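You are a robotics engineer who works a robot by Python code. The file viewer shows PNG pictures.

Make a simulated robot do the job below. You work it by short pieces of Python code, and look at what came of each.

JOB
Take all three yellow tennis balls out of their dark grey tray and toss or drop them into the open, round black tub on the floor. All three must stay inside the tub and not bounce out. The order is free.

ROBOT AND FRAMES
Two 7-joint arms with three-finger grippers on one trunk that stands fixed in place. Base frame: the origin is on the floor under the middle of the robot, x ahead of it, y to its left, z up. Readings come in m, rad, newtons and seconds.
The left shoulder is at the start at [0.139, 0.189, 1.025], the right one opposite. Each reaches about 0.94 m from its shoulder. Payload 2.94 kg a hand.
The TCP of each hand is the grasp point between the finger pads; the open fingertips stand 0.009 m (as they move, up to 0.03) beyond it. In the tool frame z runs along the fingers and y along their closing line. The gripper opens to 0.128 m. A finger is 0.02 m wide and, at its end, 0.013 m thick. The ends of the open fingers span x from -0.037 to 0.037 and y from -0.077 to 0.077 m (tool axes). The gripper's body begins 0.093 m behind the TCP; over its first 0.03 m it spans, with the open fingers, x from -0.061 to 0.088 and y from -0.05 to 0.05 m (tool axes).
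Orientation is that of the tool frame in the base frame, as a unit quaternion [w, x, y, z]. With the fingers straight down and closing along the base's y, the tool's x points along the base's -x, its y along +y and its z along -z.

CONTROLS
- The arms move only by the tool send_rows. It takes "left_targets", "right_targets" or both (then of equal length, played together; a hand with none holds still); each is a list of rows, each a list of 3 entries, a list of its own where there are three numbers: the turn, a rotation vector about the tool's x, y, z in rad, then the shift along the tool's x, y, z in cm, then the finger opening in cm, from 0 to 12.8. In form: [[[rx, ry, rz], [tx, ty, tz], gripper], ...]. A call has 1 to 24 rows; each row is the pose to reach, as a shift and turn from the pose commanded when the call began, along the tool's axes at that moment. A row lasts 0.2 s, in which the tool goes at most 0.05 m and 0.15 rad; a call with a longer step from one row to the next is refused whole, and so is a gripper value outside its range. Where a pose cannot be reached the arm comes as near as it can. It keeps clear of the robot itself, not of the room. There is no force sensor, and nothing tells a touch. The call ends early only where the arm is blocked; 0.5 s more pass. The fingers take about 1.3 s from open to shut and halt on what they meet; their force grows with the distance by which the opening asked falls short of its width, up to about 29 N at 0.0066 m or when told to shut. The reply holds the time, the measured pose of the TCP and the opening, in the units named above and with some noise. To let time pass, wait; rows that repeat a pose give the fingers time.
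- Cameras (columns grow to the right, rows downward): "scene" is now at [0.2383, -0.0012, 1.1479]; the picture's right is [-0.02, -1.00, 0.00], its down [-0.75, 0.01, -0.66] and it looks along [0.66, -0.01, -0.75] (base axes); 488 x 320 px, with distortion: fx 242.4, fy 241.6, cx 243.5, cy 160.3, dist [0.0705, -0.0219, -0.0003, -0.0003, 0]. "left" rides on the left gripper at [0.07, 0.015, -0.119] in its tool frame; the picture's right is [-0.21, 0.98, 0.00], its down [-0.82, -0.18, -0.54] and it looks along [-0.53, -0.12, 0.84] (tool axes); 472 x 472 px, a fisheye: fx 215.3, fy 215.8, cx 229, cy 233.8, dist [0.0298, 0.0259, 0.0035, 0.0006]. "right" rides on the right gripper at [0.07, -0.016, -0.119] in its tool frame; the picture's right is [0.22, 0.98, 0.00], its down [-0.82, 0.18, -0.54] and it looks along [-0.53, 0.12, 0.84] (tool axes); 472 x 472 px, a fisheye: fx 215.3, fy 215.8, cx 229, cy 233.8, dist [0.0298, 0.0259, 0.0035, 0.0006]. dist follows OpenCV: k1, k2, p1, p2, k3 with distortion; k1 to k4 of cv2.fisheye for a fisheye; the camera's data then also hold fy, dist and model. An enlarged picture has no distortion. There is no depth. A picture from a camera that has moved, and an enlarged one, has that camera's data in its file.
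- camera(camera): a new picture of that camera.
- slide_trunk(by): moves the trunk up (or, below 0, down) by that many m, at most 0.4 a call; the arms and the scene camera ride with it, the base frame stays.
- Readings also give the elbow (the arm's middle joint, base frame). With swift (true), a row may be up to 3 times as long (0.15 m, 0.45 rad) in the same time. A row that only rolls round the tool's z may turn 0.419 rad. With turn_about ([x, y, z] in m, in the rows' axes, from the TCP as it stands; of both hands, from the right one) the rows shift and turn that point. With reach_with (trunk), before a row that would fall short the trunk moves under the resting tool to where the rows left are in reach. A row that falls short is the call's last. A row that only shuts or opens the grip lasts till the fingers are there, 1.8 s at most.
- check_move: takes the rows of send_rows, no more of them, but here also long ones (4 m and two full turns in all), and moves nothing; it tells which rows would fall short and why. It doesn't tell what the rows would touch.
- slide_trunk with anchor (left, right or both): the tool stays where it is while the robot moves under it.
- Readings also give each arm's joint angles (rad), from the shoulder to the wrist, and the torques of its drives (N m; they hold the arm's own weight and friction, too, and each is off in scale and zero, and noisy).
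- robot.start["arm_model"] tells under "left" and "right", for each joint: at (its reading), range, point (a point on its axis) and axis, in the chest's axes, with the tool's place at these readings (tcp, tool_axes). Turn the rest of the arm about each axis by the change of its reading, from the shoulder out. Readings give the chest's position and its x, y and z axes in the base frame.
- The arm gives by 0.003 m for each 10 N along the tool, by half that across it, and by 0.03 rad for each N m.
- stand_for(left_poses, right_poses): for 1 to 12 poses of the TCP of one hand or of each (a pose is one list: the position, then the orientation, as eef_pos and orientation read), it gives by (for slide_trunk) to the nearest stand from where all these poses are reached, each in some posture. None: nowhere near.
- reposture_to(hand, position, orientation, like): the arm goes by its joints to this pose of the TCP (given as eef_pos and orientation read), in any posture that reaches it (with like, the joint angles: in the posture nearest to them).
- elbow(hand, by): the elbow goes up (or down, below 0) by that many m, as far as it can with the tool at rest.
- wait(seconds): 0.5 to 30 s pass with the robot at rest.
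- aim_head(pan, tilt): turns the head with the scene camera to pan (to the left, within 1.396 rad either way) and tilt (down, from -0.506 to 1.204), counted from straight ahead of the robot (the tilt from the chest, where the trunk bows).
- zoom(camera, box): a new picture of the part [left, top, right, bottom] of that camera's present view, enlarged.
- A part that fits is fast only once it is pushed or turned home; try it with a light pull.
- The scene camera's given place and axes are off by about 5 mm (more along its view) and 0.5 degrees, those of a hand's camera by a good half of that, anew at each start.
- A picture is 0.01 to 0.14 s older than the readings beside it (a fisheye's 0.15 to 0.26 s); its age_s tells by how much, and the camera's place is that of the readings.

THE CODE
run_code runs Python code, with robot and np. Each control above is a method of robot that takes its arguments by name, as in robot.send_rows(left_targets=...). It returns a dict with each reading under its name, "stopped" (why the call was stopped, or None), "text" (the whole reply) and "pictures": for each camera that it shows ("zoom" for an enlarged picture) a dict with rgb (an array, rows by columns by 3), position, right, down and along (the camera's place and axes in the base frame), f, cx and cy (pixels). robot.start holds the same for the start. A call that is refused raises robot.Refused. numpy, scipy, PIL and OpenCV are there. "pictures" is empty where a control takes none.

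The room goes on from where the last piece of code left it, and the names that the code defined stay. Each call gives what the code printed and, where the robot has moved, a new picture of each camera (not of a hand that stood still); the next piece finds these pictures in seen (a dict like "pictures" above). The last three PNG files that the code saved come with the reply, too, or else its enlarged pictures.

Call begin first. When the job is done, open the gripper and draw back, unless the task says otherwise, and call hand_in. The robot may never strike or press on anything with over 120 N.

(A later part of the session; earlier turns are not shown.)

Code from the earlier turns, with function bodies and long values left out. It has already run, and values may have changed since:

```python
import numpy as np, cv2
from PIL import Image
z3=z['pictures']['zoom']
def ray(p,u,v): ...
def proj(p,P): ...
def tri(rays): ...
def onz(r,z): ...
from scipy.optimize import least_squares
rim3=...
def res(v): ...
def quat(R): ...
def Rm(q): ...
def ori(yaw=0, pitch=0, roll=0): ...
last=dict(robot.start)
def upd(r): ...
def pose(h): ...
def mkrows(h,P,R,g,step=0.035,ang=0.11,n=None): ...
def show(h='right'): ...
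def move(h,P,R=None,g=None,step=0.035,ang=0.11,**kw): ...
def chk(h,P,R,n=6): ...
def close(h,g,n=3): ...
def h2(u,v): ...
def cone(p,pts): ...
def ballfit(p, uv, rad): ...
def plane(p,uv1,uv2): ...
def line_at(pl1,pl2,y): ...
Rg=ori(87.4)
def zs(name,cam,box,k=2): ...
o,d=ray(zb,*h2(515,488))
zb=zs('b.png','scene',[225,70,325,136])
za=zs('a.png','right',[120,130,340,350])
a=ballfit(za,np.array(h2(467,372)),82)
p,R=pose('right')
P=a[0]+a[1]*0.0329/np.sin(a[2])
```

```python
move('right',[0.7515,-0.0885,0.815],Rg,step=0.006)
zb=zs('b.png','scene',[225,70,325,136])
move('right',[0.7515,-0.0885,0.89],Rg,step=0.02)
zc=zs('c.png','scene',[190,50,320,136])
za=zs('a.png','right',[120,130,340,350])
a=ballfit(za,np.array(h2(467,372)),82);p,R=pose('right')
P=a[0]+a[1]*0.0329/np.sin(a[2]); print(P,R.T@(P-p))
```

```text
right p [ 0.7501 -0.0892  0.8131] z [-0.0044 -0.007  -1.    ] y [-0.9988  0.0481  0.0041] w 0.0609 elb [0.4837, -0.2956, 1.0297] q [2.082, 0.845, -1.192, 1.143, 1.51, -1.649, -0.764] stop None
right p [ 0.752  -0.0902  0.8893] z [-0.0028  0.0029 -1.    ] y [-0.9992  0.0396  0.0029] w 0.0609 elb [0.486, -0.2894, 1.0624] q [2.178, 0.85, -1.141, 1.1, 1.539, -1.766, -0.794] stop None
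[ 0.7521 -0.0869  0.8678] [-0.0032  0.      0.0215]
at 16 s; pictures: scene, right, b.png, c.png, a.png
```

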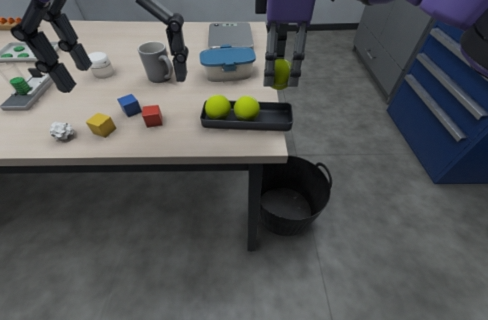

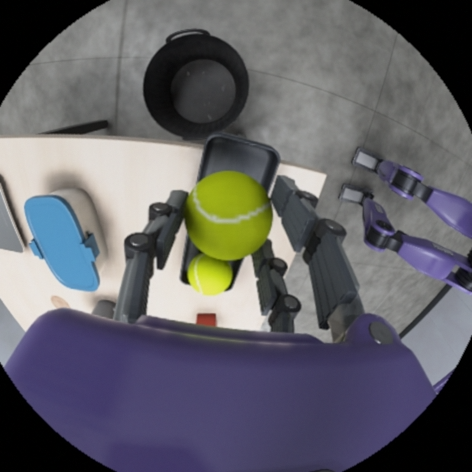

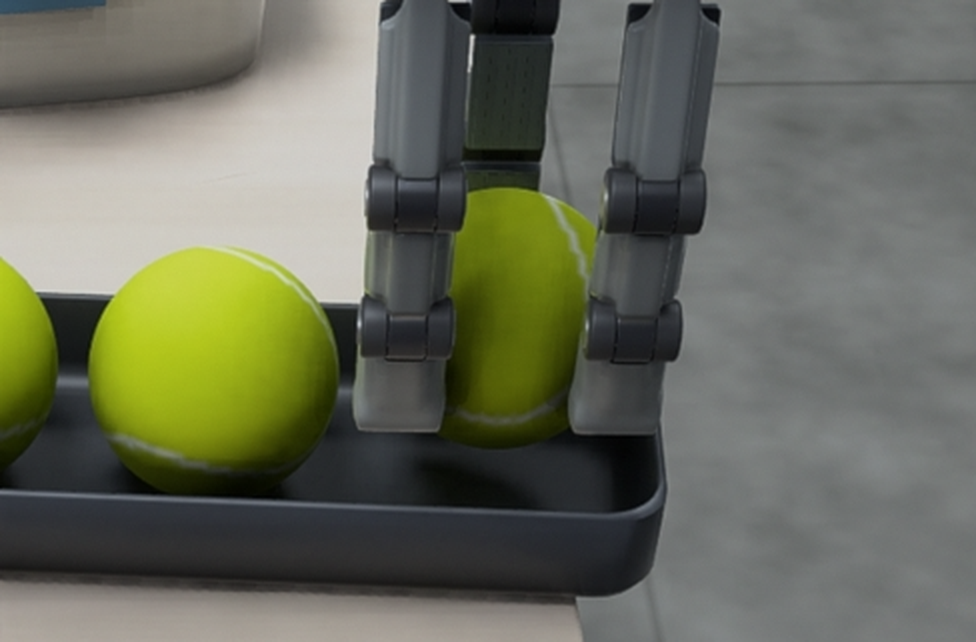

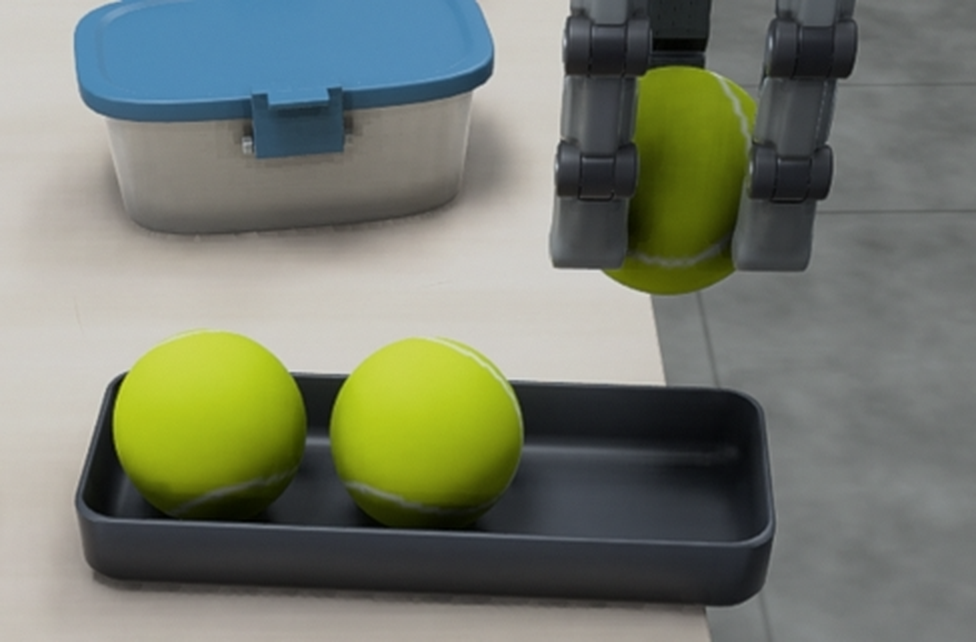

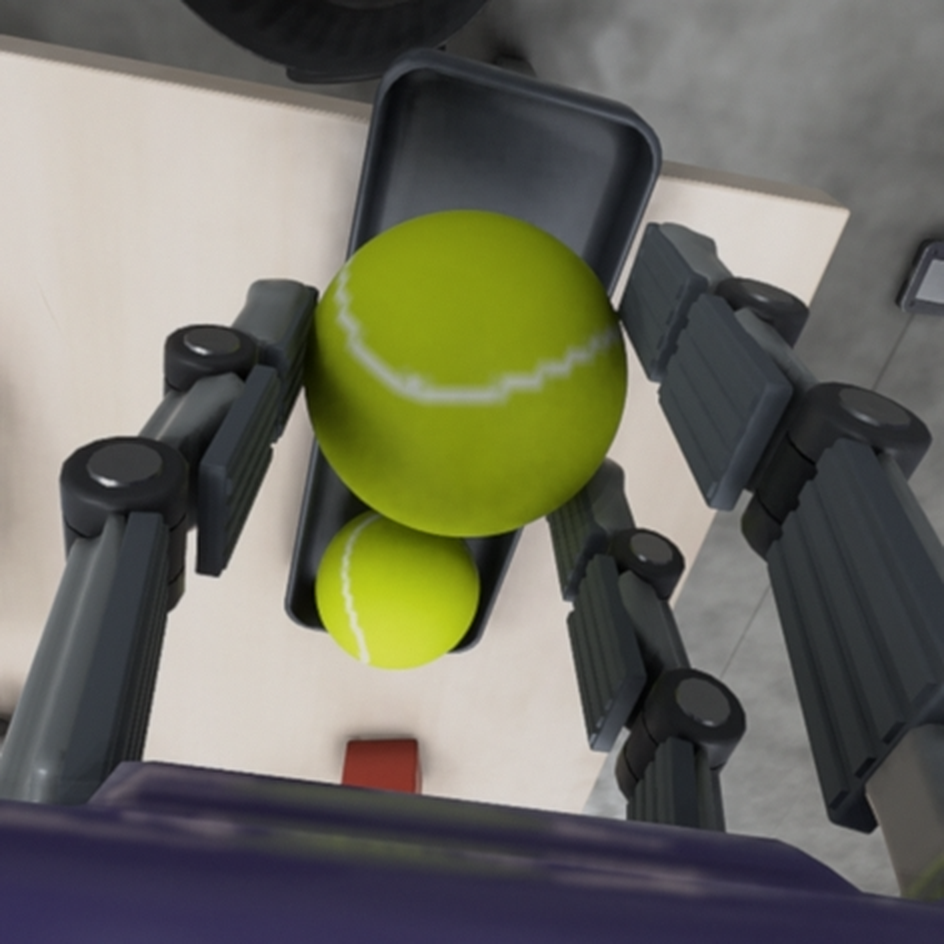

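```python
move('right',[0.75,-0.32,0.89],ori(88))
chk('left',[0.40,0.40,0.93],ori(0))
chk('left',[0.40,0.40,0.93],ori(0,20))
r=robot.aim_head(pan=0.8,tilt=0.8); upd(r)
Image.fromarray(r['pictures']['scene']['rgb']).save('a.png')
r=robot.aim_head(pan=-0.8,tilt=0.8); upd(r)
Image.fromarray(r['pictures']['scene']['rgb']).save('b.png')
r=robot.aim_head(pan=-0.016,tilt=0.846); upd(r)
```

```text
right p [ 0.7489 -0.3199  0.8914] z [-0.0029 -0.0028 -1.    ] y [-0.9992  0.0396  0.0028] w 0.0609 elb [0.431, -0.4028, 1.0672] q [2.096, 1.203, -1.145, 1.072, 1.571, -1.751, -1.176] stop None
every row is in reach
every row is in reach
Traceback (most recent call last):
  File "code13", line 6, in <module>
    Image.fromarray(r['pictures']['scene']['rgb']).save('a.png')
                    ~~~~~~~~~~~~~^^^^^^^^^
KeyError: 'scene'
at 20 s; pictures: scene, right
```

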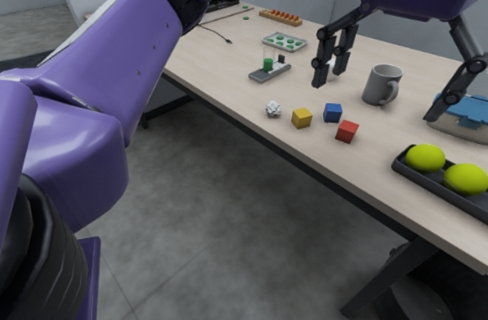

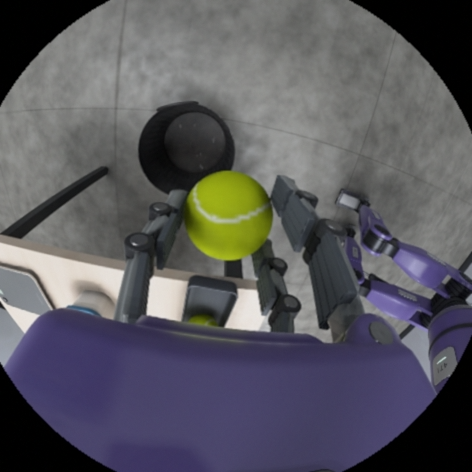

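```python
move('left',[0.42,0.38,0.97],ori(0))
upd(robot.aim_head(pan=-0.2,tilt=0.846))
r=upd(robot.slide_trunk(by=-0.08)); print(r['text'])
print(robot.camera(camera='scene')['pictures']['scene']['position'])
```

```text
left p [0.4194 0.38   0.9686] z [ 0.004 -0.004 -1.   ] y [ 0.     1.    -0.004] w 0.1282 elb [0.1202, 0.5339, 1.1536] q [1.969, 2.183, -0.986, 2.166, -1.094, 1.689, -2.583] stop None
t: 25.0
left_eef_pos: [0.4193, 0.3804, 0.8906]
left_orientation: [0.002, 0.001, 1.0, 0.0]
left_gripper_width: 0.1282
left_joint angles: [1.679, 2.393, -0.735, 2.199, -0.963, 1.531, -2.698]
left_joint torques: [1.97, 9.58, 6.59, -4.41, -0.26, 0.03, 0.03]
left_elbow: [0.103, 0.5018, 1.1241]
right_eef_pos: [0.751, -0.32, 0.8137]
right_orientation: [0.002, -0.693, 0.72, -0.002]
right_gripper_width: 0.0609
right_joint angles: [1.894, 1.14, -0.564, 1.197, 1.243, -2.007, -1.152]
right_joint torques: [25.82, 9.19, 6.56, 1.66, 0.0, -0.05, 0.44]
right_elbow: [0.4506, -0.4091, 0.9155]
trunk travel left (down, up): [-0.152, 0.395]
chest position: [0.1104, -0.0007, 0.9486]
chest axes: [[0.7397, -0.0001, -0.673], [0.0, 1.0, -0.0001], [0.673, 0.0001, 0.7397]]
head pan, tilt: [-0.201, 0.846]
[ 0.2631 -0.016   1.0664]
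at 25 s; pictures: scene, right, left
```

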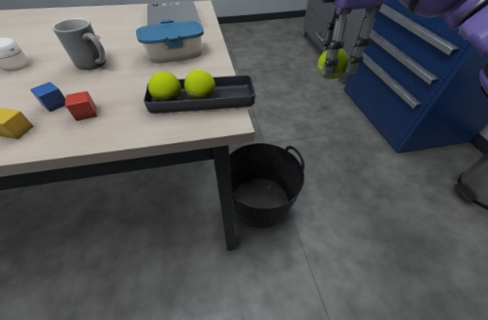

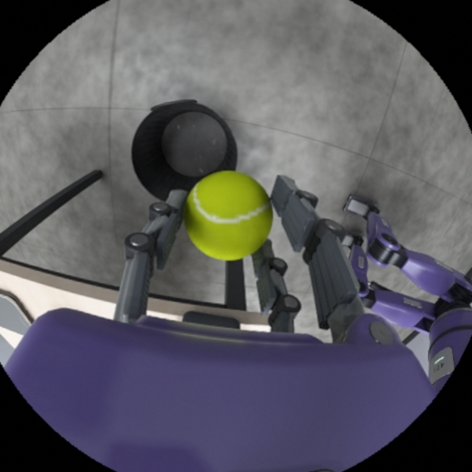

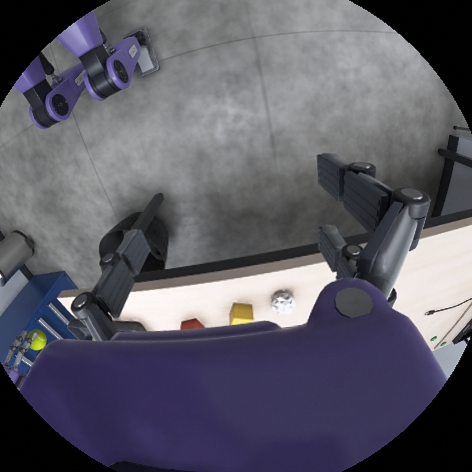

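```python
move('right',[0.77,-0.32,0.72],ori(88,25))
r=upd(robot.slide_trunk(by=-0.145)); print(r['text'])
for P in ([0.86,-0.25,0.30],[0.85,-0.24,0.25],[0.84,-0.24,0.20],[0.82,-0.24,0.17],[0.82,-0.24,0.13]):
    for pit in (30,40):
        print(P,pit,end=' '); chk('right',P,ori(88,pit),n=4)
```

```text
right p [ 0.7688 -0.3191  0.7179] z [ 0.4199  0.0013 -0.9076] y [-0.9071  0.0336 -0.4197] w 0.0609 elb [0.377, -0.4785, 0.8623] q [1.489, 1.299, -0.501, 1.621, 1.126, -1.435, -0.965] stop None
t: 28.4
left_eef_pos: [0.4196, 0.3793, 0.7456]
left_orientation: [0.003, 0.001, 1.0, 0.0]
left_gripper_width: 0.1282
left_joint angles: [1.857, 2.538, -0.817, 2.295, -0.934, 1.511, -2.74]
left_joint torques: [-0.7, 7.64, 6.02, -4.69, -0.27, 0.02, 0.05]
left_elbow: [0.0992, 0.489, 0.9832]
right_eef_pos: [0.77, -0.3194, 0.5737]
right_orientation: [0.155, -0.678, 0.702, -0.149]
right_gripper_width: 0.0609
right_joint angles: [1.401, 1.33, -0.316, 1.763, 1.096, -1.496, -0.929]
right_joint torques: [18.72, 13.37, 8.82, 0.66, -0.59, 0.78, 0.4]
right_elbow: [0.3901, -0.4883, 0.7055]
trunk travel left (down, up): [-0.007, 0.54]
chest position: [0.1513, -0.0, 0.8097]
chest axes: [[0.6737, 0.0, -0.739], [0.0, 1.0, 0.0], [0.739, 0.0, 0.6737]]
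head pan, tilt: [-0.201, 0.846]
[0.86, -0.25, 0.3] 30 every row is in reach
[0.86, -0.25, 0.3] 40 every row is in reach
[0.85, -0.24, 0.25] 30 every row is in reach
[0.85, -0.24, 0.25] 40 every row is in reach
[0.84, -0.24, 0.2] 30 every row is in reach
[0.84, -0.24, 0.2] 40 every row is in reach
[0.82, -0.24, 0.17] 30 every row is in reach
[0.82, -0.24, 0.17] 40 every row is in reach
[0.82, -0.24, 0.13] 30 every row is in reach
[0.82, -0.24, 0.13] 40 every row is in reach
at 28 s; pictures: scene, right, left
```

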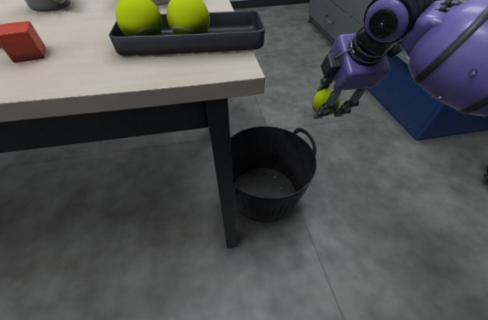

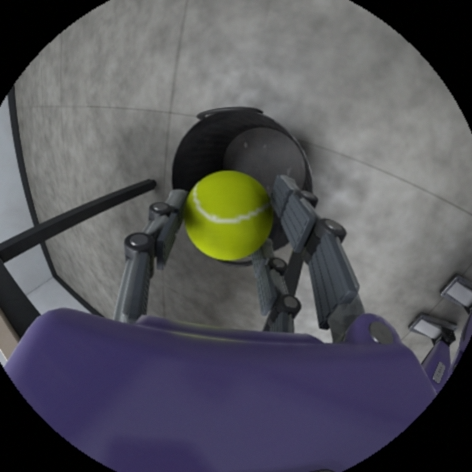

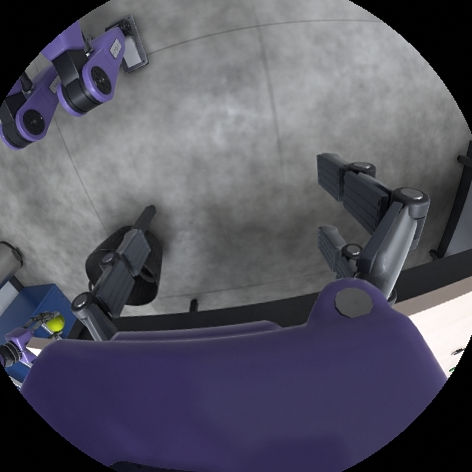

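```python
Rd=ori(88,28)
chk('right',[0.87,-0.23,0.19],Rd,n=4)
chk('right',[0.86,-0.23,0.16],Rd,n=4)
move('right',[0.80,-0.27,0.45],Rd)
move('right',[0.83,-0.235,0.37],Rd)
zb=zs('b.png','scene',[200,100,350,240])
za=zs('a.png','right',[100,60,370,330])
```

```text
every row is in reach
every row is in reach
right p [ 0.7981 -0.2713  0.4491] z [ 0.4682  0.0014 -0.8836] y [-0.8831  0.0353 -0.4679] w 0.0609 elb [0.3999, -0.4495, 0.6321] q [1.353, 1.126, -0.461, 1.665, 0.833, -1.299, -0.873] stop None
right p [ 0.8272 -0.2328  0.371 ] z [ 0.4694  0.0007 -0.883 ] y [-0.8825  0.0322 -0.4691] w 0.0609 elb [0.422, -0.3978, 0.5957] q [1.401, 0.951, -0.56, 1.45, 0.702, -1.18, -0.894] stop None
at 31 s; pictures: scene, right, b.png, a.png
```

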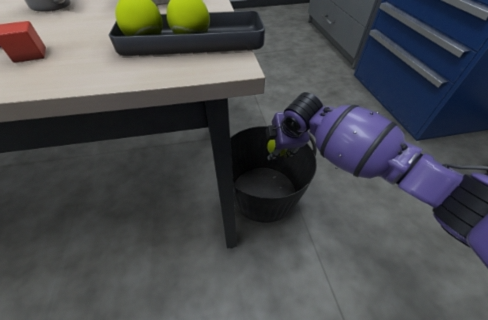

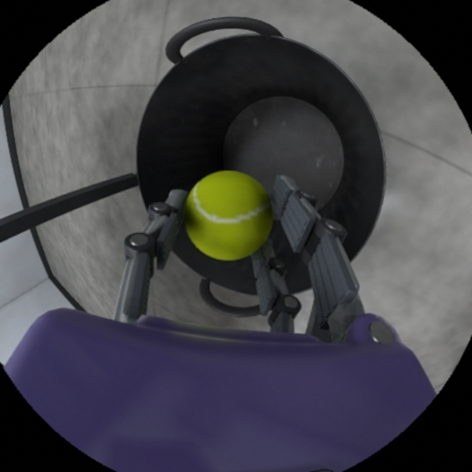

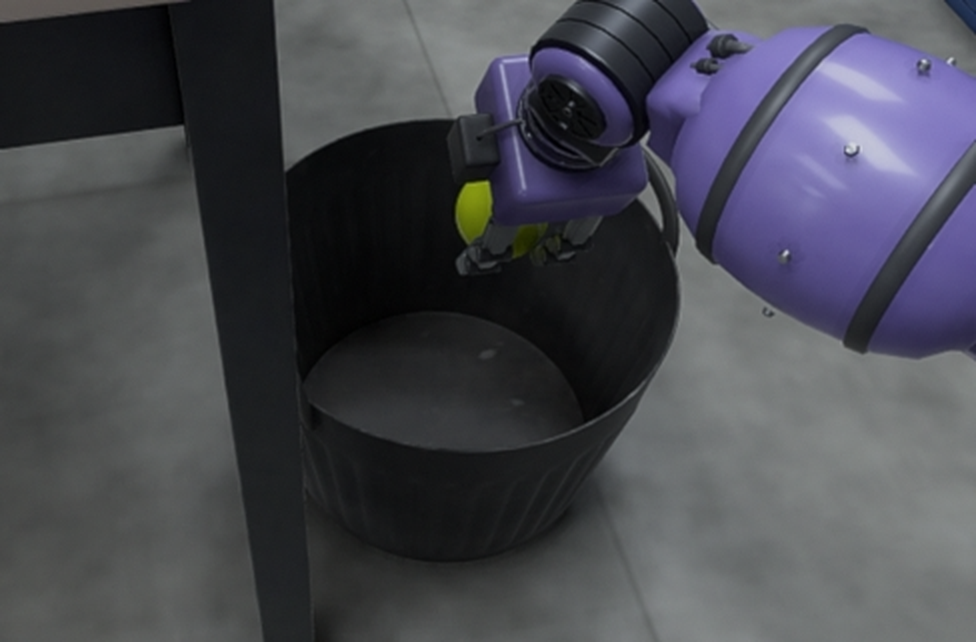

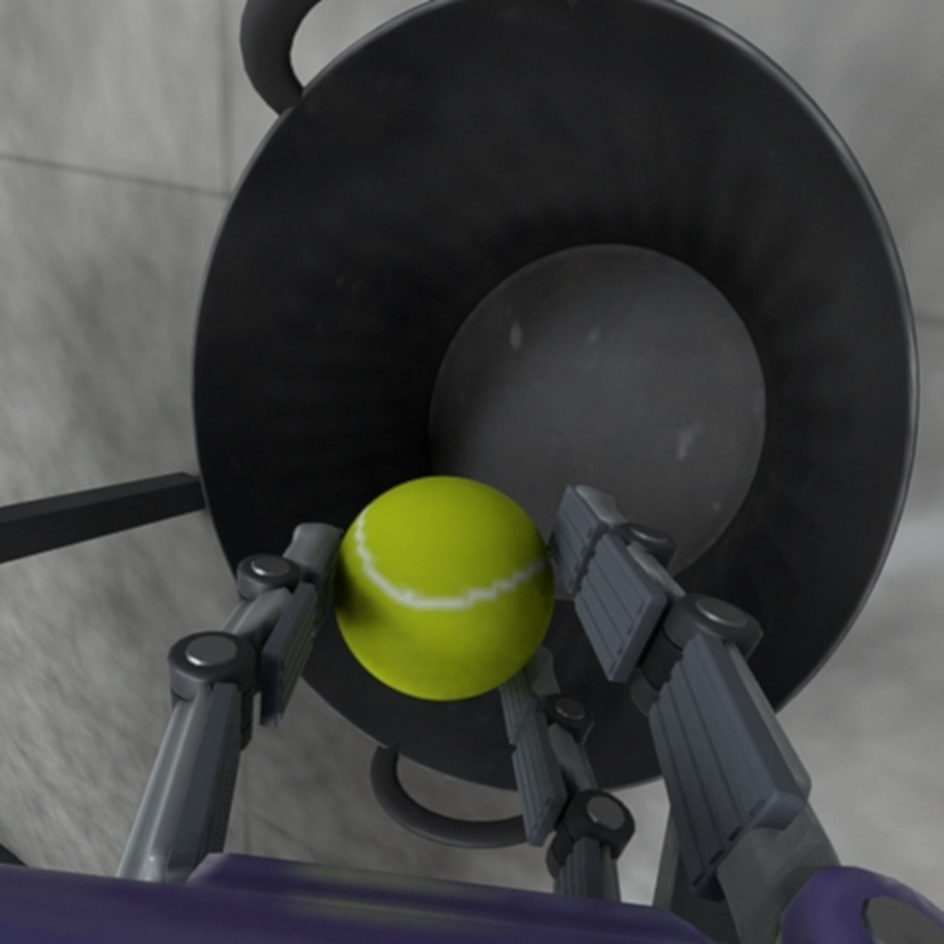

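```python
rimA=[h2(*u) for u in [(193,390),(205,270),(250,160),(330,62),(420,8),(700,10),(800,85),(875,195),(917,350),(905,500),(865,615),(790,705),(480,785),(350,728),(205,500)]]
rimB=[h2(*u) for u in [(290,170),(350,137),(420,120),(665,230),(680,295),(660,365),(600,420),(520,448),(440,450),(370,435),(320,410)]]
def res(v):
    cx,cy,z,r=v
    return [np.hypot(*(onz(ray(p,*uv),z)[:2]-[cx,cy]))-r for p,L in((za,rimA),(zb,rimB),(z3,rim3)) for uv in L]
f=least_squares(res,[.88,-.23,.28,.16]);print(f.x,np.abs(f.fun).max())
print([onz(ray(za,*h2(*u)),0.005) for u in[(430,420),(765,400),(610,244)]])
move('right',[0.865,-0.228,0.28],Rd,step=0.025)
move('right',[0.868,-0.228,0.19],Rd,step=0.02)
zb=zs('b.png','scene',[200,100,350,240])
```

```text
[ 0.8854 -0.2218  0.2518  0.1759] 0.008365428726900048
[array([ 1.0335, -0.2008,  0.005 ]), array([ 0.7661, -0.2824,  0.005 ]), array([ 0.9095, -0.3562,  0.005 ])]
right p [ 0.8658 -0.2291  0.2774] z [ 0.4718 -0.     -0.8817] y [-0.8812  0.035  -0.4715] w 0.0609 elb [0.4479, -0.3375, 0.5685] q [1.475, 0.77, -0.621, 1.037, 0.665, -0.941, -1.03] stop None
right p [ 0.8711 -0.227   0.1908] z [ 0.4718  0.0027 -0.8817] y [-0.8812  0.0357 -0.4715] w 0.0609 elb [0.4609, -0.2717, 0.5559] q [1.538, 0.595, -0.641, 0.602, 0.705, -0.675, -1.203] stop None
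at 33 s; pictures: scene, right, b.png
```

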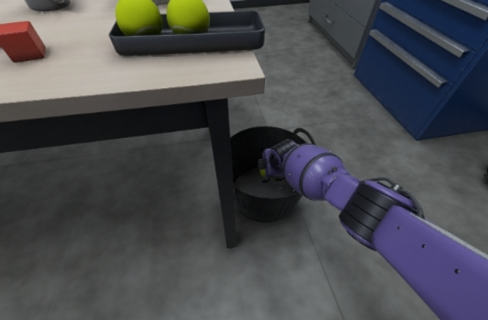

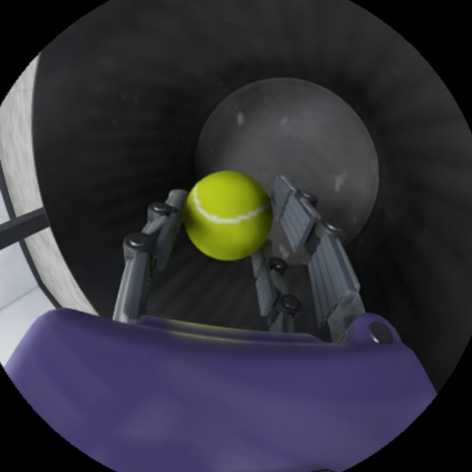

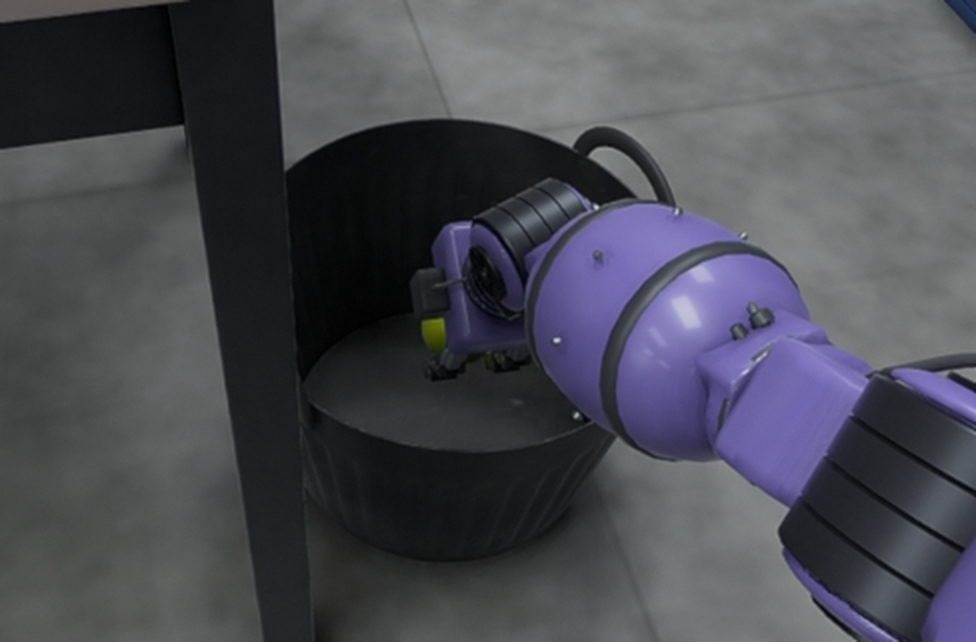

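```python
close('right',9.5,3)
upd(robot.wait(seconds=2))
Image.fromarray(robot.camera(camera='right')['pictures']['right']['rgb']).save('a.png')
move('right',[0.83,-0.235,0.37],Rd,step=0.03)
```

```text
right p [ 0.8711 -0.2269  0.191 ] z [ 0.4718 -0.     -0.8817] y [-0.8812  0.035  -0.4715] w 0.0942 elb [0.4609, -0.2717, 0.5559] q [1.539, 0.595, -0.641, 0.602, 0.703, -0.677, -1.201] stop None
right p [ 0.831  -0.2372  0.3689] z [ 0.4645  0.0001 -0.8856] y [-0.885   0.035  -0.4642] w 0.0942 elb [0.4231, -0.3962, 0.5901] q [1.398, 0.941, -0.541, 1.429, 0.703, -1.183, -0.918] stop None
at 38 s; pictures: scene, right, a.png
```

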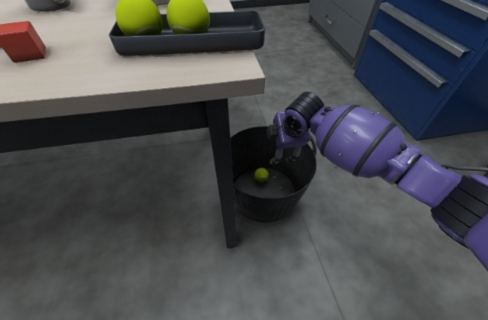

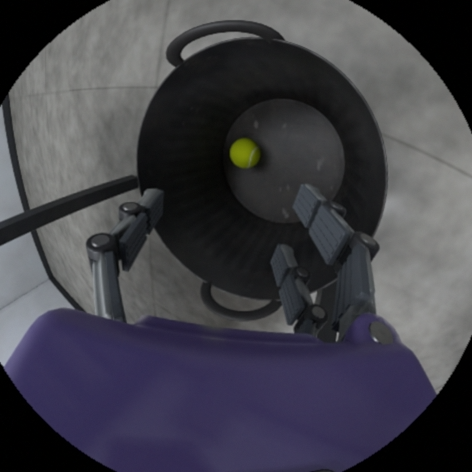

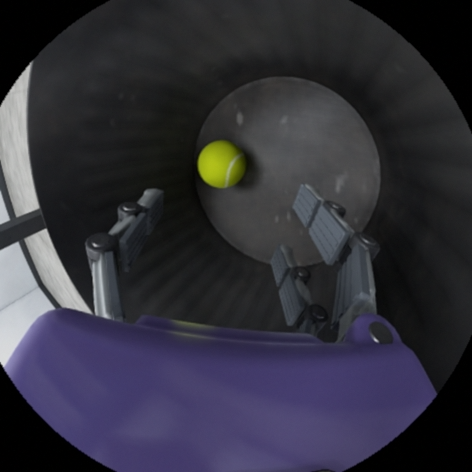

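```python
def back_up():
    move('right',[0.80,-0.28,0.45],Rd)
    move('right',[0.77,-0.32,0.58],ori(88,25))
    r=upd(robot.slide_trunk(by=0.225)); print(r['stopped'],r['chest position']); show(); show('left')
    move('right',[0.75,-0.32,0.90],ori(88))
back_up()
move('right',[0.745,-0.015,0.90],ori(87))
upd(robot.aim_head(pan=-0.016,tilt=0.846))
za=zs('a.png','right',[130,120,310,300])
zb=zs('b.png','scene',[185,60,305,140])
```

```text
right p [ 0.7991 -0.2792  0.4504] z [ 0.467   0.0001 -0.8843] y [-0.8837  0.035  -0.4667] w 0.0942 elb [0.3989, -0.4513, 0.6361] q [1.347, 1.138, -0.454, 1.655, 0.843, -1.29, -0.888] stop None
right p [ 0.7696 -0.3181  0.5811] z [ 0.4251 -0.0046 -0.9051] y [-0.9046  0.0337 -0.425 ] w 0.0942 elb [0.392, -0.4861, 0.7075] q [1.415, 1.332, -0.314, 1.772, 1.096, -1.513, -0.92] stop None
None [0.0891, 0.0003, 1.0318]
right p [ 0.7694 -0.3202  0.805 ] z [ 0.4239 -0.0038 -0.9057] y [-0.905   0.0368 -0.4237] w 0.0942 elb [0.3754, -0.4485, 0.9283] q [1.431, 1.155, -0.412, 1.513, 1.026, -1.504, -1.054] stop None
left p [0.419  0.381  0.9697] z [ 0.002 -0.    -1.   ] y [0.004 1.    0.   ] w 0.1282 elb [0.1081, 0.5102, 1.1988] q [1.56, 2.29, -0.702, 2.15, -1.005, 1.536, -2.67] stop None
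right p [ 0.749  -0.3188  0.9008] z [ 0.0013 -0.0043 -1.    ] y [-0.9995  0.0311 -0.0015] w 0.0942 elb [0.445, -0.3888, 1.0178] q [1.906, 1.086, -0.651, 1.061, 1.237, -1.969, -1.218] stop None
right p [ 0.7445 -0.0148  0.9029] z [-0.0015 -0.0014 -1.    ] y [-0.9984  0.0565  0.0014] w 0.0942 elb [0.4996, -0.2279, 1.0571] q [2.189, 0.677, -1.031, 1.019, 1.436, -1.84, -0.703] stop None
at 48 s; pictures: scene, right, left, a.png, b.png
```

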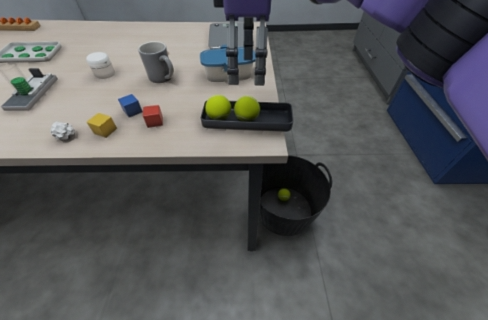

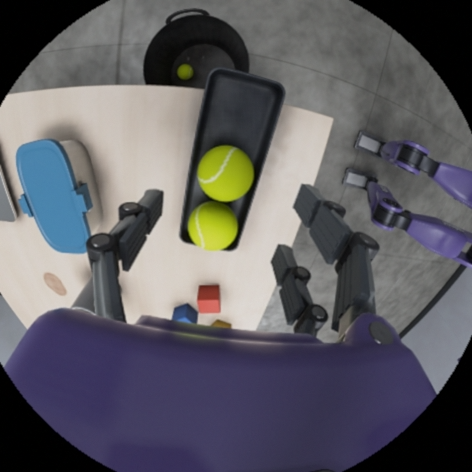

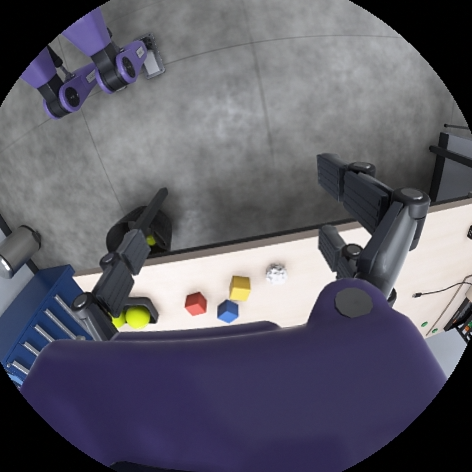

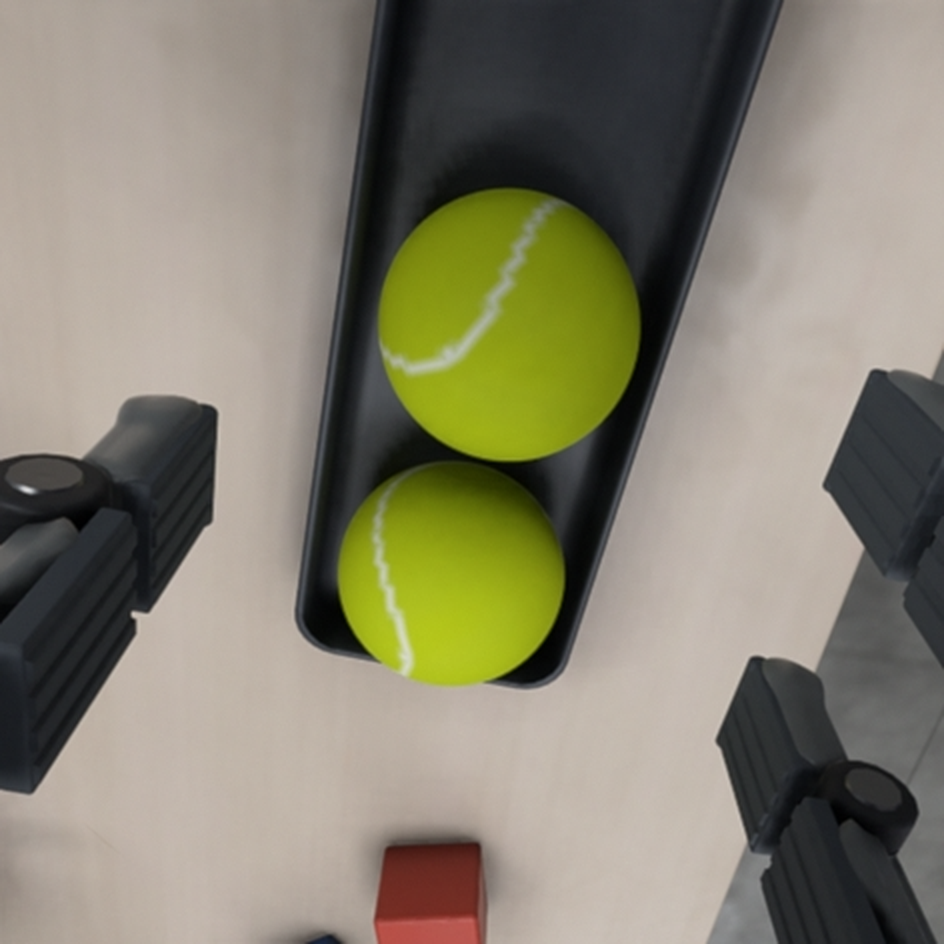

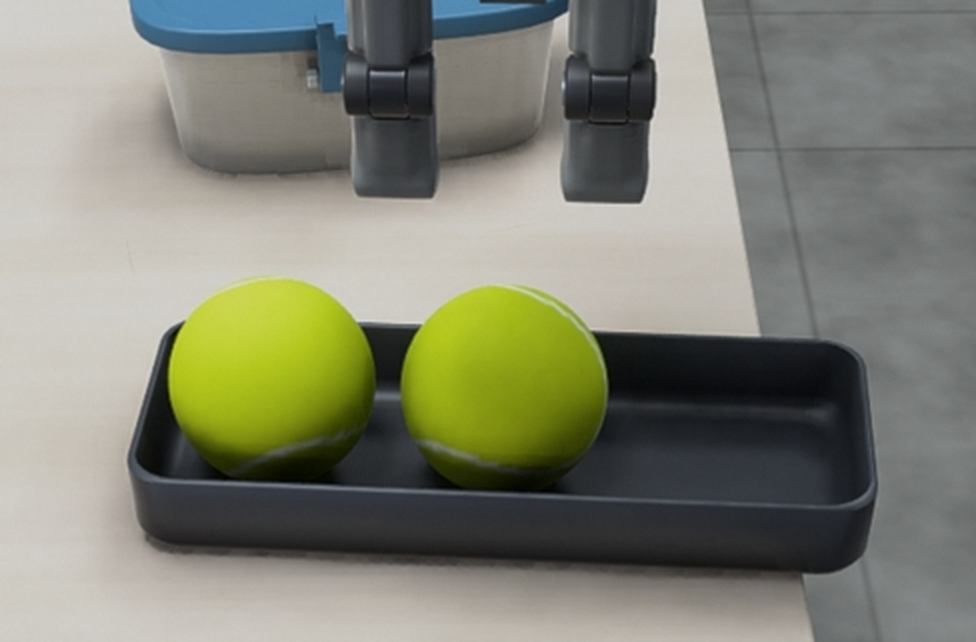

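```python
A=[ballfit(za,np.array(h2(*c)),r/2) for c,r in (((509,324),134),((451,573),113))]
B=[ballfit(zb,np.array(h2(*c)),r/2) for c,r in (((504,388),103),((272,380),103))]
bl=[]
for a,b in zip(A,B):
    P,e=tri([a[:2],b[:2]]); bl.append(onz(a[:2],0.7795))
    print(P,e,'r',np.linalg.norm(P-a[0])*np.sin(a[2]),np.linalg.norm(P-b[0])*np.sin(b[2]),bl[-1])
for y in(-0.09,0.05):
    print('near rim',line_at(plane(za,(776,10),(570,650)),plane(zb,(180,481),(810,505)),y))
    print('far rim',line_at(plane(za,(379,10),(300,600)),plane(zb,(370,325),(810,340)),y))
Rg=ori(86)
T=bl[0]+[0.0015,0,0]
move('right',[T[0],T[1],0.85],Rg,g=9.0,step=0.02)
move('right',[T[0],T[1],0.812],Rg,step=0.013)
move('right',[T[0],T[1],0.7995],Rg,step=0.005)
zb=zs('b.png','scene',[195,70,295,136])
za=zs('a.png','right',[120,130,340,350])
```

```text
[ 0.7476 -0.0147  0.7795] [0.0027959406397263156, 0.0027959406397263234] r 0.03294831078992149 0.032404775098713444 [ 0.7483 -0.0119  0.7795]
[0.7534 0.0584 0.7799] [0.0025705181126780305, 0.0025705181126780548] r 0.032792006788988456 0.032586219337302 [0.754  0.0615 0.7795]
near rim [ 0.7004 -0.09    0.7707]
far rim [ 0.7861 -0.09    0.7707]
near rim [0.7108 0.05   0.7708]
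far rim [0.7964 0.05   0.7706]
right p [ 0.7501 -0.0118  0.8484] z [ 0.  0. -1.] y [-0.9981  0.0622  0.    ] w 0.0895 elb [0.5006, -0.2312, 1.0306] q [2.131, 0.668, -1.075, 1.03, 1.428, -1.754, -0.695] stop None
right p [ 0.7527 -0.0112  0.8108] z [-0.0015 -0.0014 -1.    ] y [-0.9974  0.0721  0.0014] w 0.0895 elb [0.4987, -0.2309, 1.0104] q [2.08, 0.656, -1.082, 1.028, 1.398, -1.707, -0.689] stop None
right p [ 0.7483 -0.0114  0.8   ] z [-0.0015 -0.0014 -1.    ] y [-0.9974  0.0721  0.0014] w 0.0895 elb [0.499, -0.237, 1.0027] q [2.058, 0.663, -1.082, 1.054, 1.389, -1.695, -0.679] stop None
at 51 s; pictures: scene, right, b.png, a.png
```

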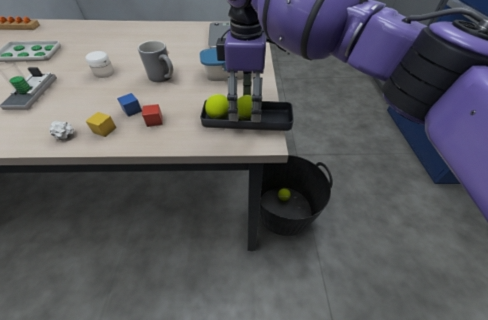

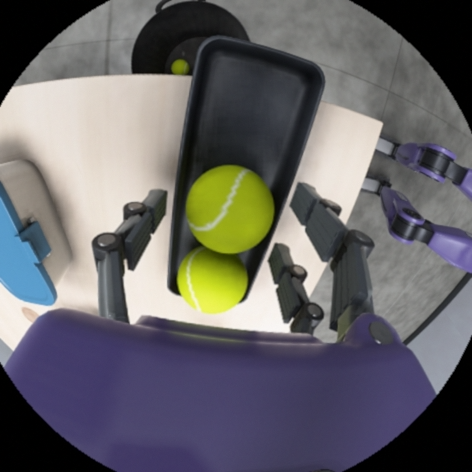

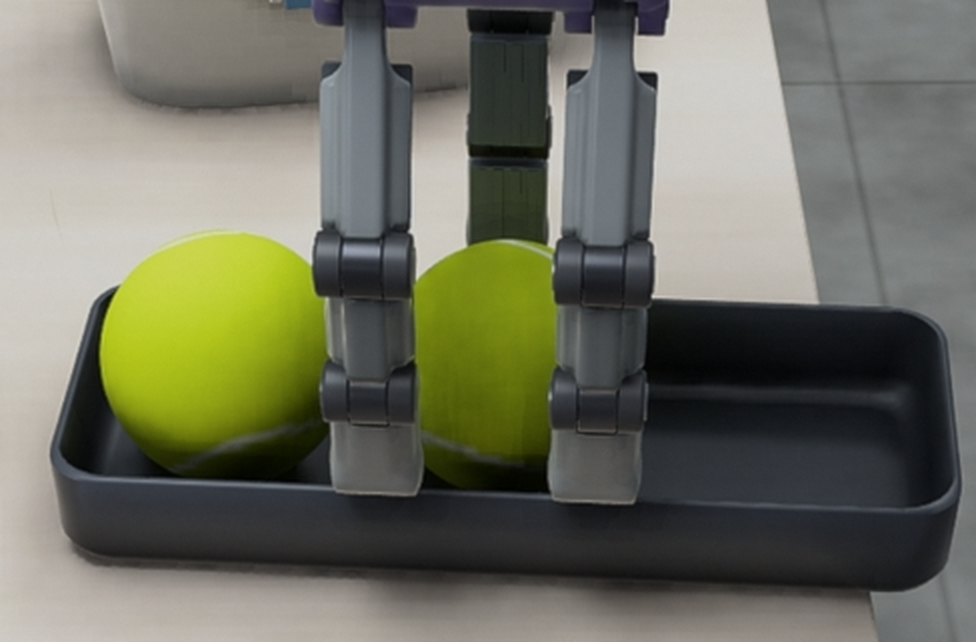

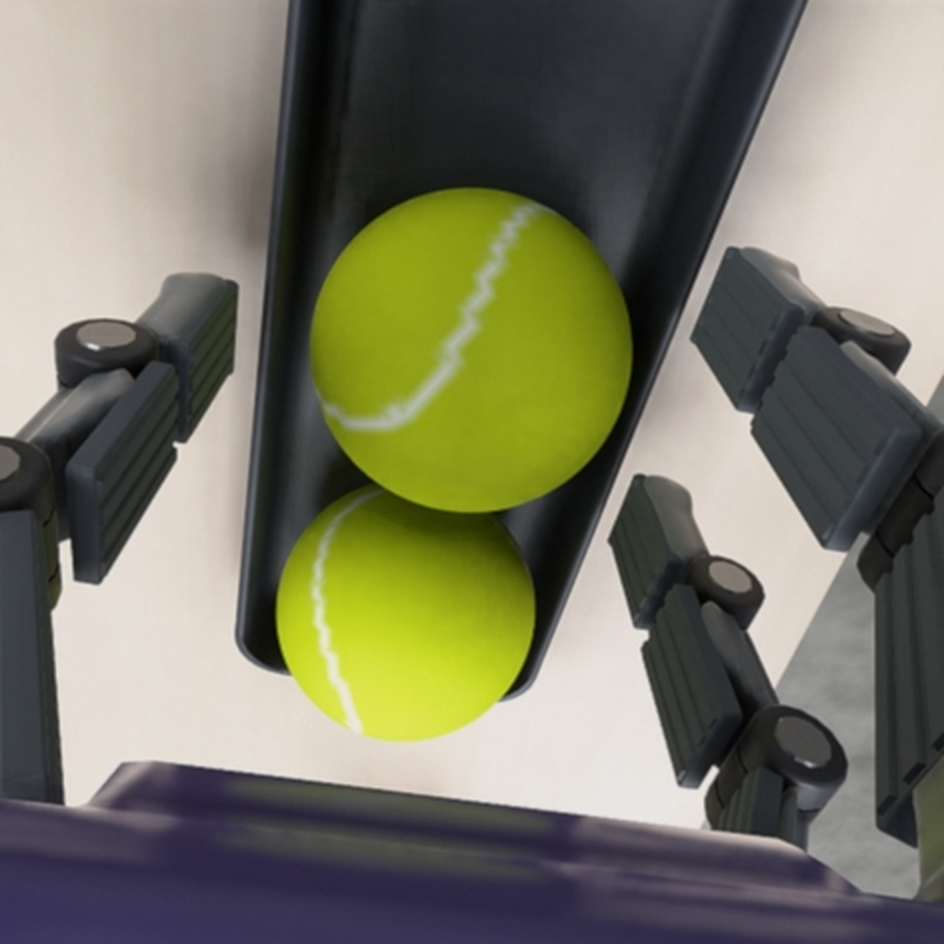

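```python
r=upd(robot.send_rows(right_targets=[[[0,0,0],[0.25,-0.05,0],9.0]]*2));show()
close('right',7.0,2)
close('right',5.0,3)
zb=zs('b.png','scene',[195,70,295,136])
p,R=pose('right')
move('right',p+[0,0,0.02],Rg,step=0.007)
zc=zs('c.png','scene',[195,70,295,136])
za=zs('a.png','right',[120,130,340,350])
```

```text
right p [ 0.7478 -0.0138  0.8004] z [-0.0014  0.0015 -1.    ] y [-0.9974  0.0721  0.0015] w 0.0895 elb [0.5011, -0.241, 1.0015] q [2.056, 0.668, -1.08, 1.058, 1.391, -1.695, -0.679] stop None
right p [ 0.7477 -0.0138  0.8004] z [ 0.0004  0.0113 -0.9999] y [-0.9974  0.0721  0.0004] w 0.0702 elb [0.4991, -0.2394, 1.0022] q [2.053, 0.672, -1.075, 1.061, 1.395, -1.691, -0.681] stop None
right p [ 0.7477 -0.0138  0.8005] z [ 0.0004  0.0113 -0.9999] y [-0.9974  0.0721  0.0004] w 0.0615 elb [0.4991, -0.2394, 1.0022] q [2.053, 0.672, -1.075, 1.061, 1.395, -1.689, -0.681] stop None
right p [ 0.7503 -0.0159  0.8196] z [-0.0003 -0.0085 -1.    ] y [-0.9975  0.0706 -0.0003] w 0.0615 elb [0.4993, -0.2377, 1.0153] q [2.082, 0.67, -1.072, 1.051, 1.395, -1.728, -0.681] stop None
at 55 s; pictures: scene, right, b.png, c.png, a.png
```

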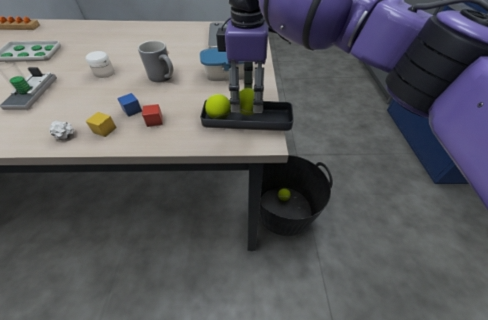

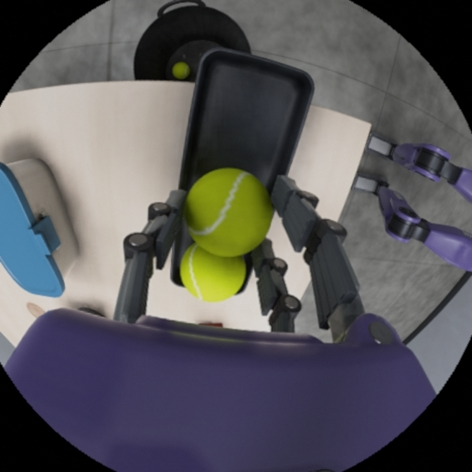

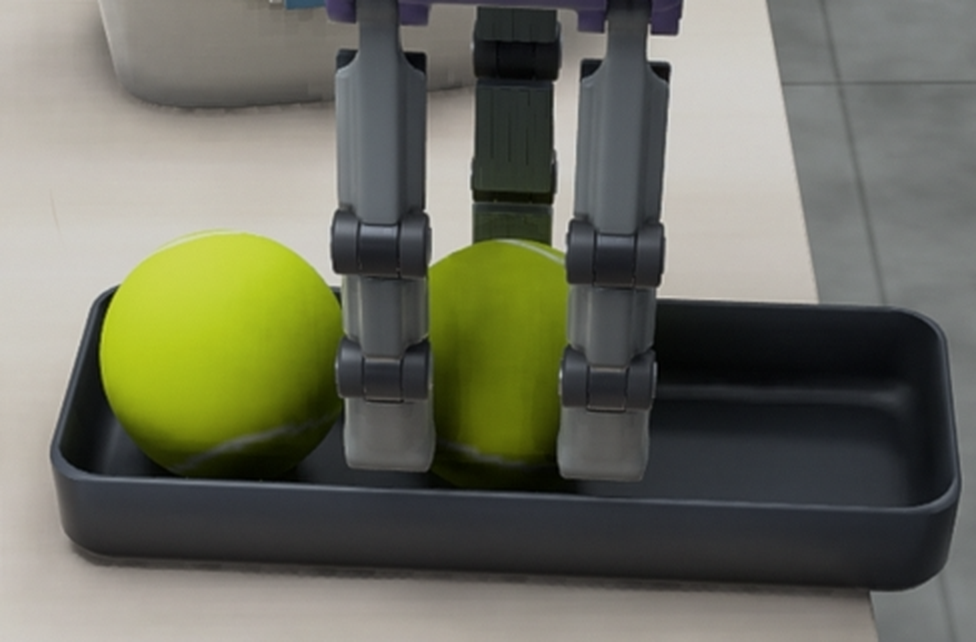

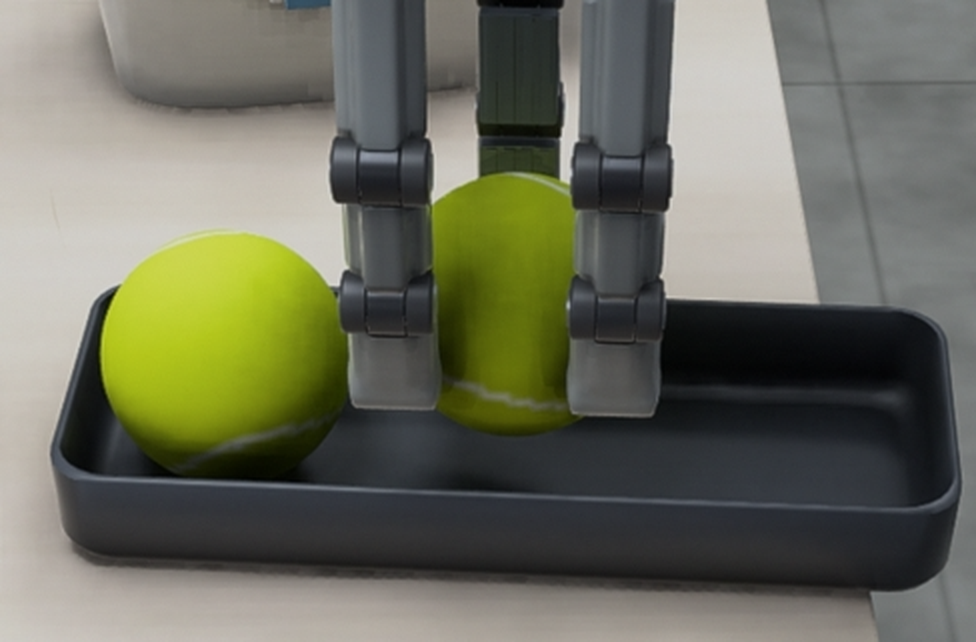

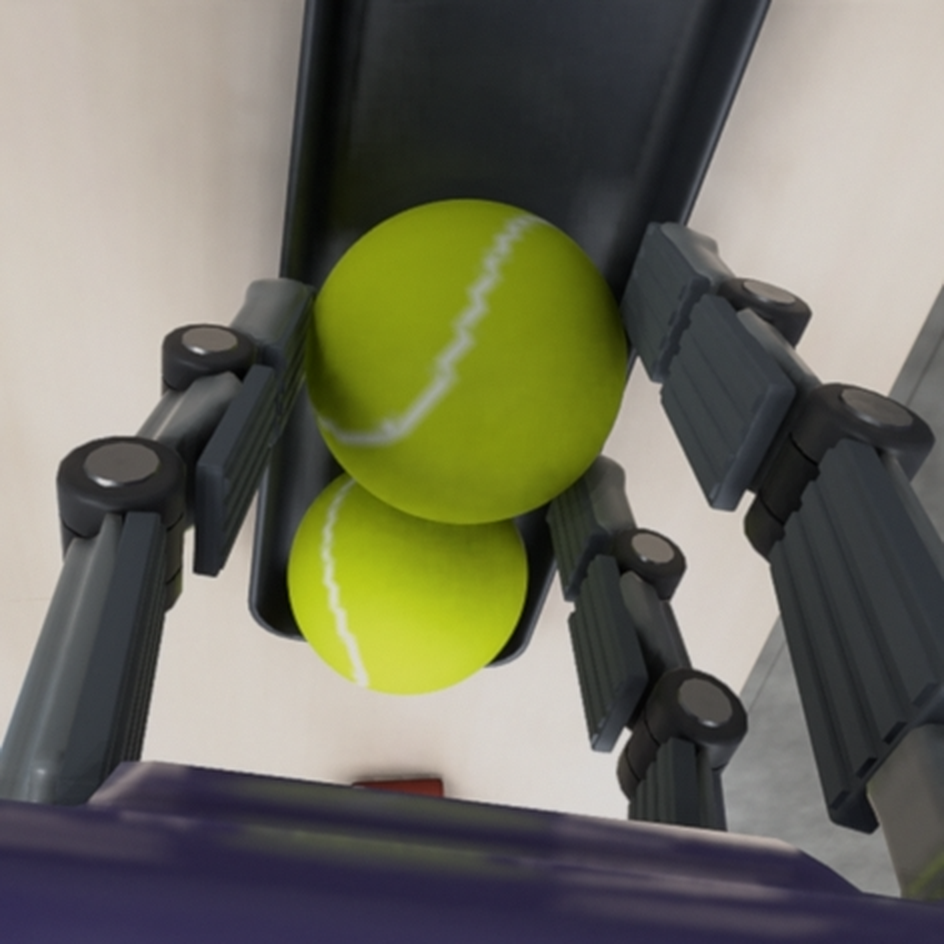

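```python
def inhand():
    z=robot.zoom(camera='right',box=[120,130,340,350])['pictures']['zoom']
    m=((z['rgb'][...,1].astype(float)-z['rgb'][...,2])/(z['rgb'][...,1]+15.)>0.35)
    top=np.where(m[:,225:242].mean(1)>0.5)[0]
    return (top.min() if len(top) else None),last['right_gripper_width']
a0=inhand(); upd(robot.wait(seconds=3)); a1=inhand(); print(a0,a1)
assert abs(a0[0]-a1[0])<=1
move('right',[0.75,-0.016,0.89],Rg,step=0.02); print(inhand())
def to_tub():
    move('right',[0.75,-0.32,0.89],ori(88),step=0.03); print(inhand())
    move('right',[0.77,-0.32,0.80],ori(88,25),ang=0.08)
    r=upd(robot.slide_trunk(by=-0.225)); print(r['stopped'],r['chest position']); show(); show('left')
    assert not r['stopped']
    move('right',[0.80,-0.27,0.45],Rd,step=0.03)
    move('right',[0.83,-0.235,0.37],Rd,step=0.03); print(inhand())
to_tub()
```

```text
(np.int64(98), 0.0615) (np.int64(98), 0.0615)
right p [ 0.7481 -0.0147  0.8921] z [ 0.0015  0.0014 -1.    ] y [-0.9973  0.0735 -0.0014] w 0.0615 elb [0.5021, -0.2319, 1.0529] q [2.189, 0.684, -1.056, 1.023, 1.449, -1.815, -0.688] stop None
(np.int64(100), 0.0615)
right p [ 0.7502 -0.3217  0.8886] z [-0.0029 -0.0028 -1.    ] y [-0.9994  0.0339  0.0028] w 0.0615 elb [0.4349, -0.4003, 1.0495] q [2.028, 1.178, -0.997, 1.066, 1.48, -1.81, -1.189] stop None
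(np.int64(99), 0.0615)
right p [ 0.7717 -0.3169  0.7999] z [ 0.4228  0.0049 -0.9062] y [-0.9059  0.0301 -0.4224] w 0.0615 elb [0.3709, -0.4721, 1.0092] q [1.696, 1.363, -0.939, 1.52, 1.285, -1.229, -0.942] stop None
None [0.1523, -0.0001, 0.8087]
right p [ 0.7717 -0.3186  0.5756] z [ 0.4203  0.005  -0.9074] y [-0.9071  0.0301 -0.4199] w 0.0615 elb [0.3917, -0.4968, 0.7352] q [1.482, 1.421, -0.469, 1.761, 1.176, -1.4, -0.89] stop None
left p [0.4195 0.3806 0.7447] z [ 0.002 -0.    -1.   ] y [0.002 1.    0.   ] w 0.1282 elb [0.0973, 0.4806, 0.9864] q [1.829, 2.553, -0.81, 2.293, -0.922, 1.494, -2.758] stop None
right p [ 0.8014 -0.2713  0.4501] z [ 0.4746  0.0023 -0.8802] y [-0.8797  0.037  -0.4742] w 0.0615 elb [0.4091, -0.4572, 0.6569] q [1.421, 1.197, -0.597, 1.66, 0.883, -1.223, -0.81] stop None
right p [ 0.8288 -0.2336  0.3698] z [ 0.4718 -0.     -0.8817] y [-0.8812  0.035  -0.4715] w 0.0615 elb [0.4295, -0.4087, 0.6154] q [1.454, 1.007, -0.682, 1.447, 0.756, -1.126, -0.827] stop None
(np.int64(56), 0.0615)
at 70 s; pictures: scene, right, left, 150_zoom.png, 152_zoom.png, 157_zoom.png
```

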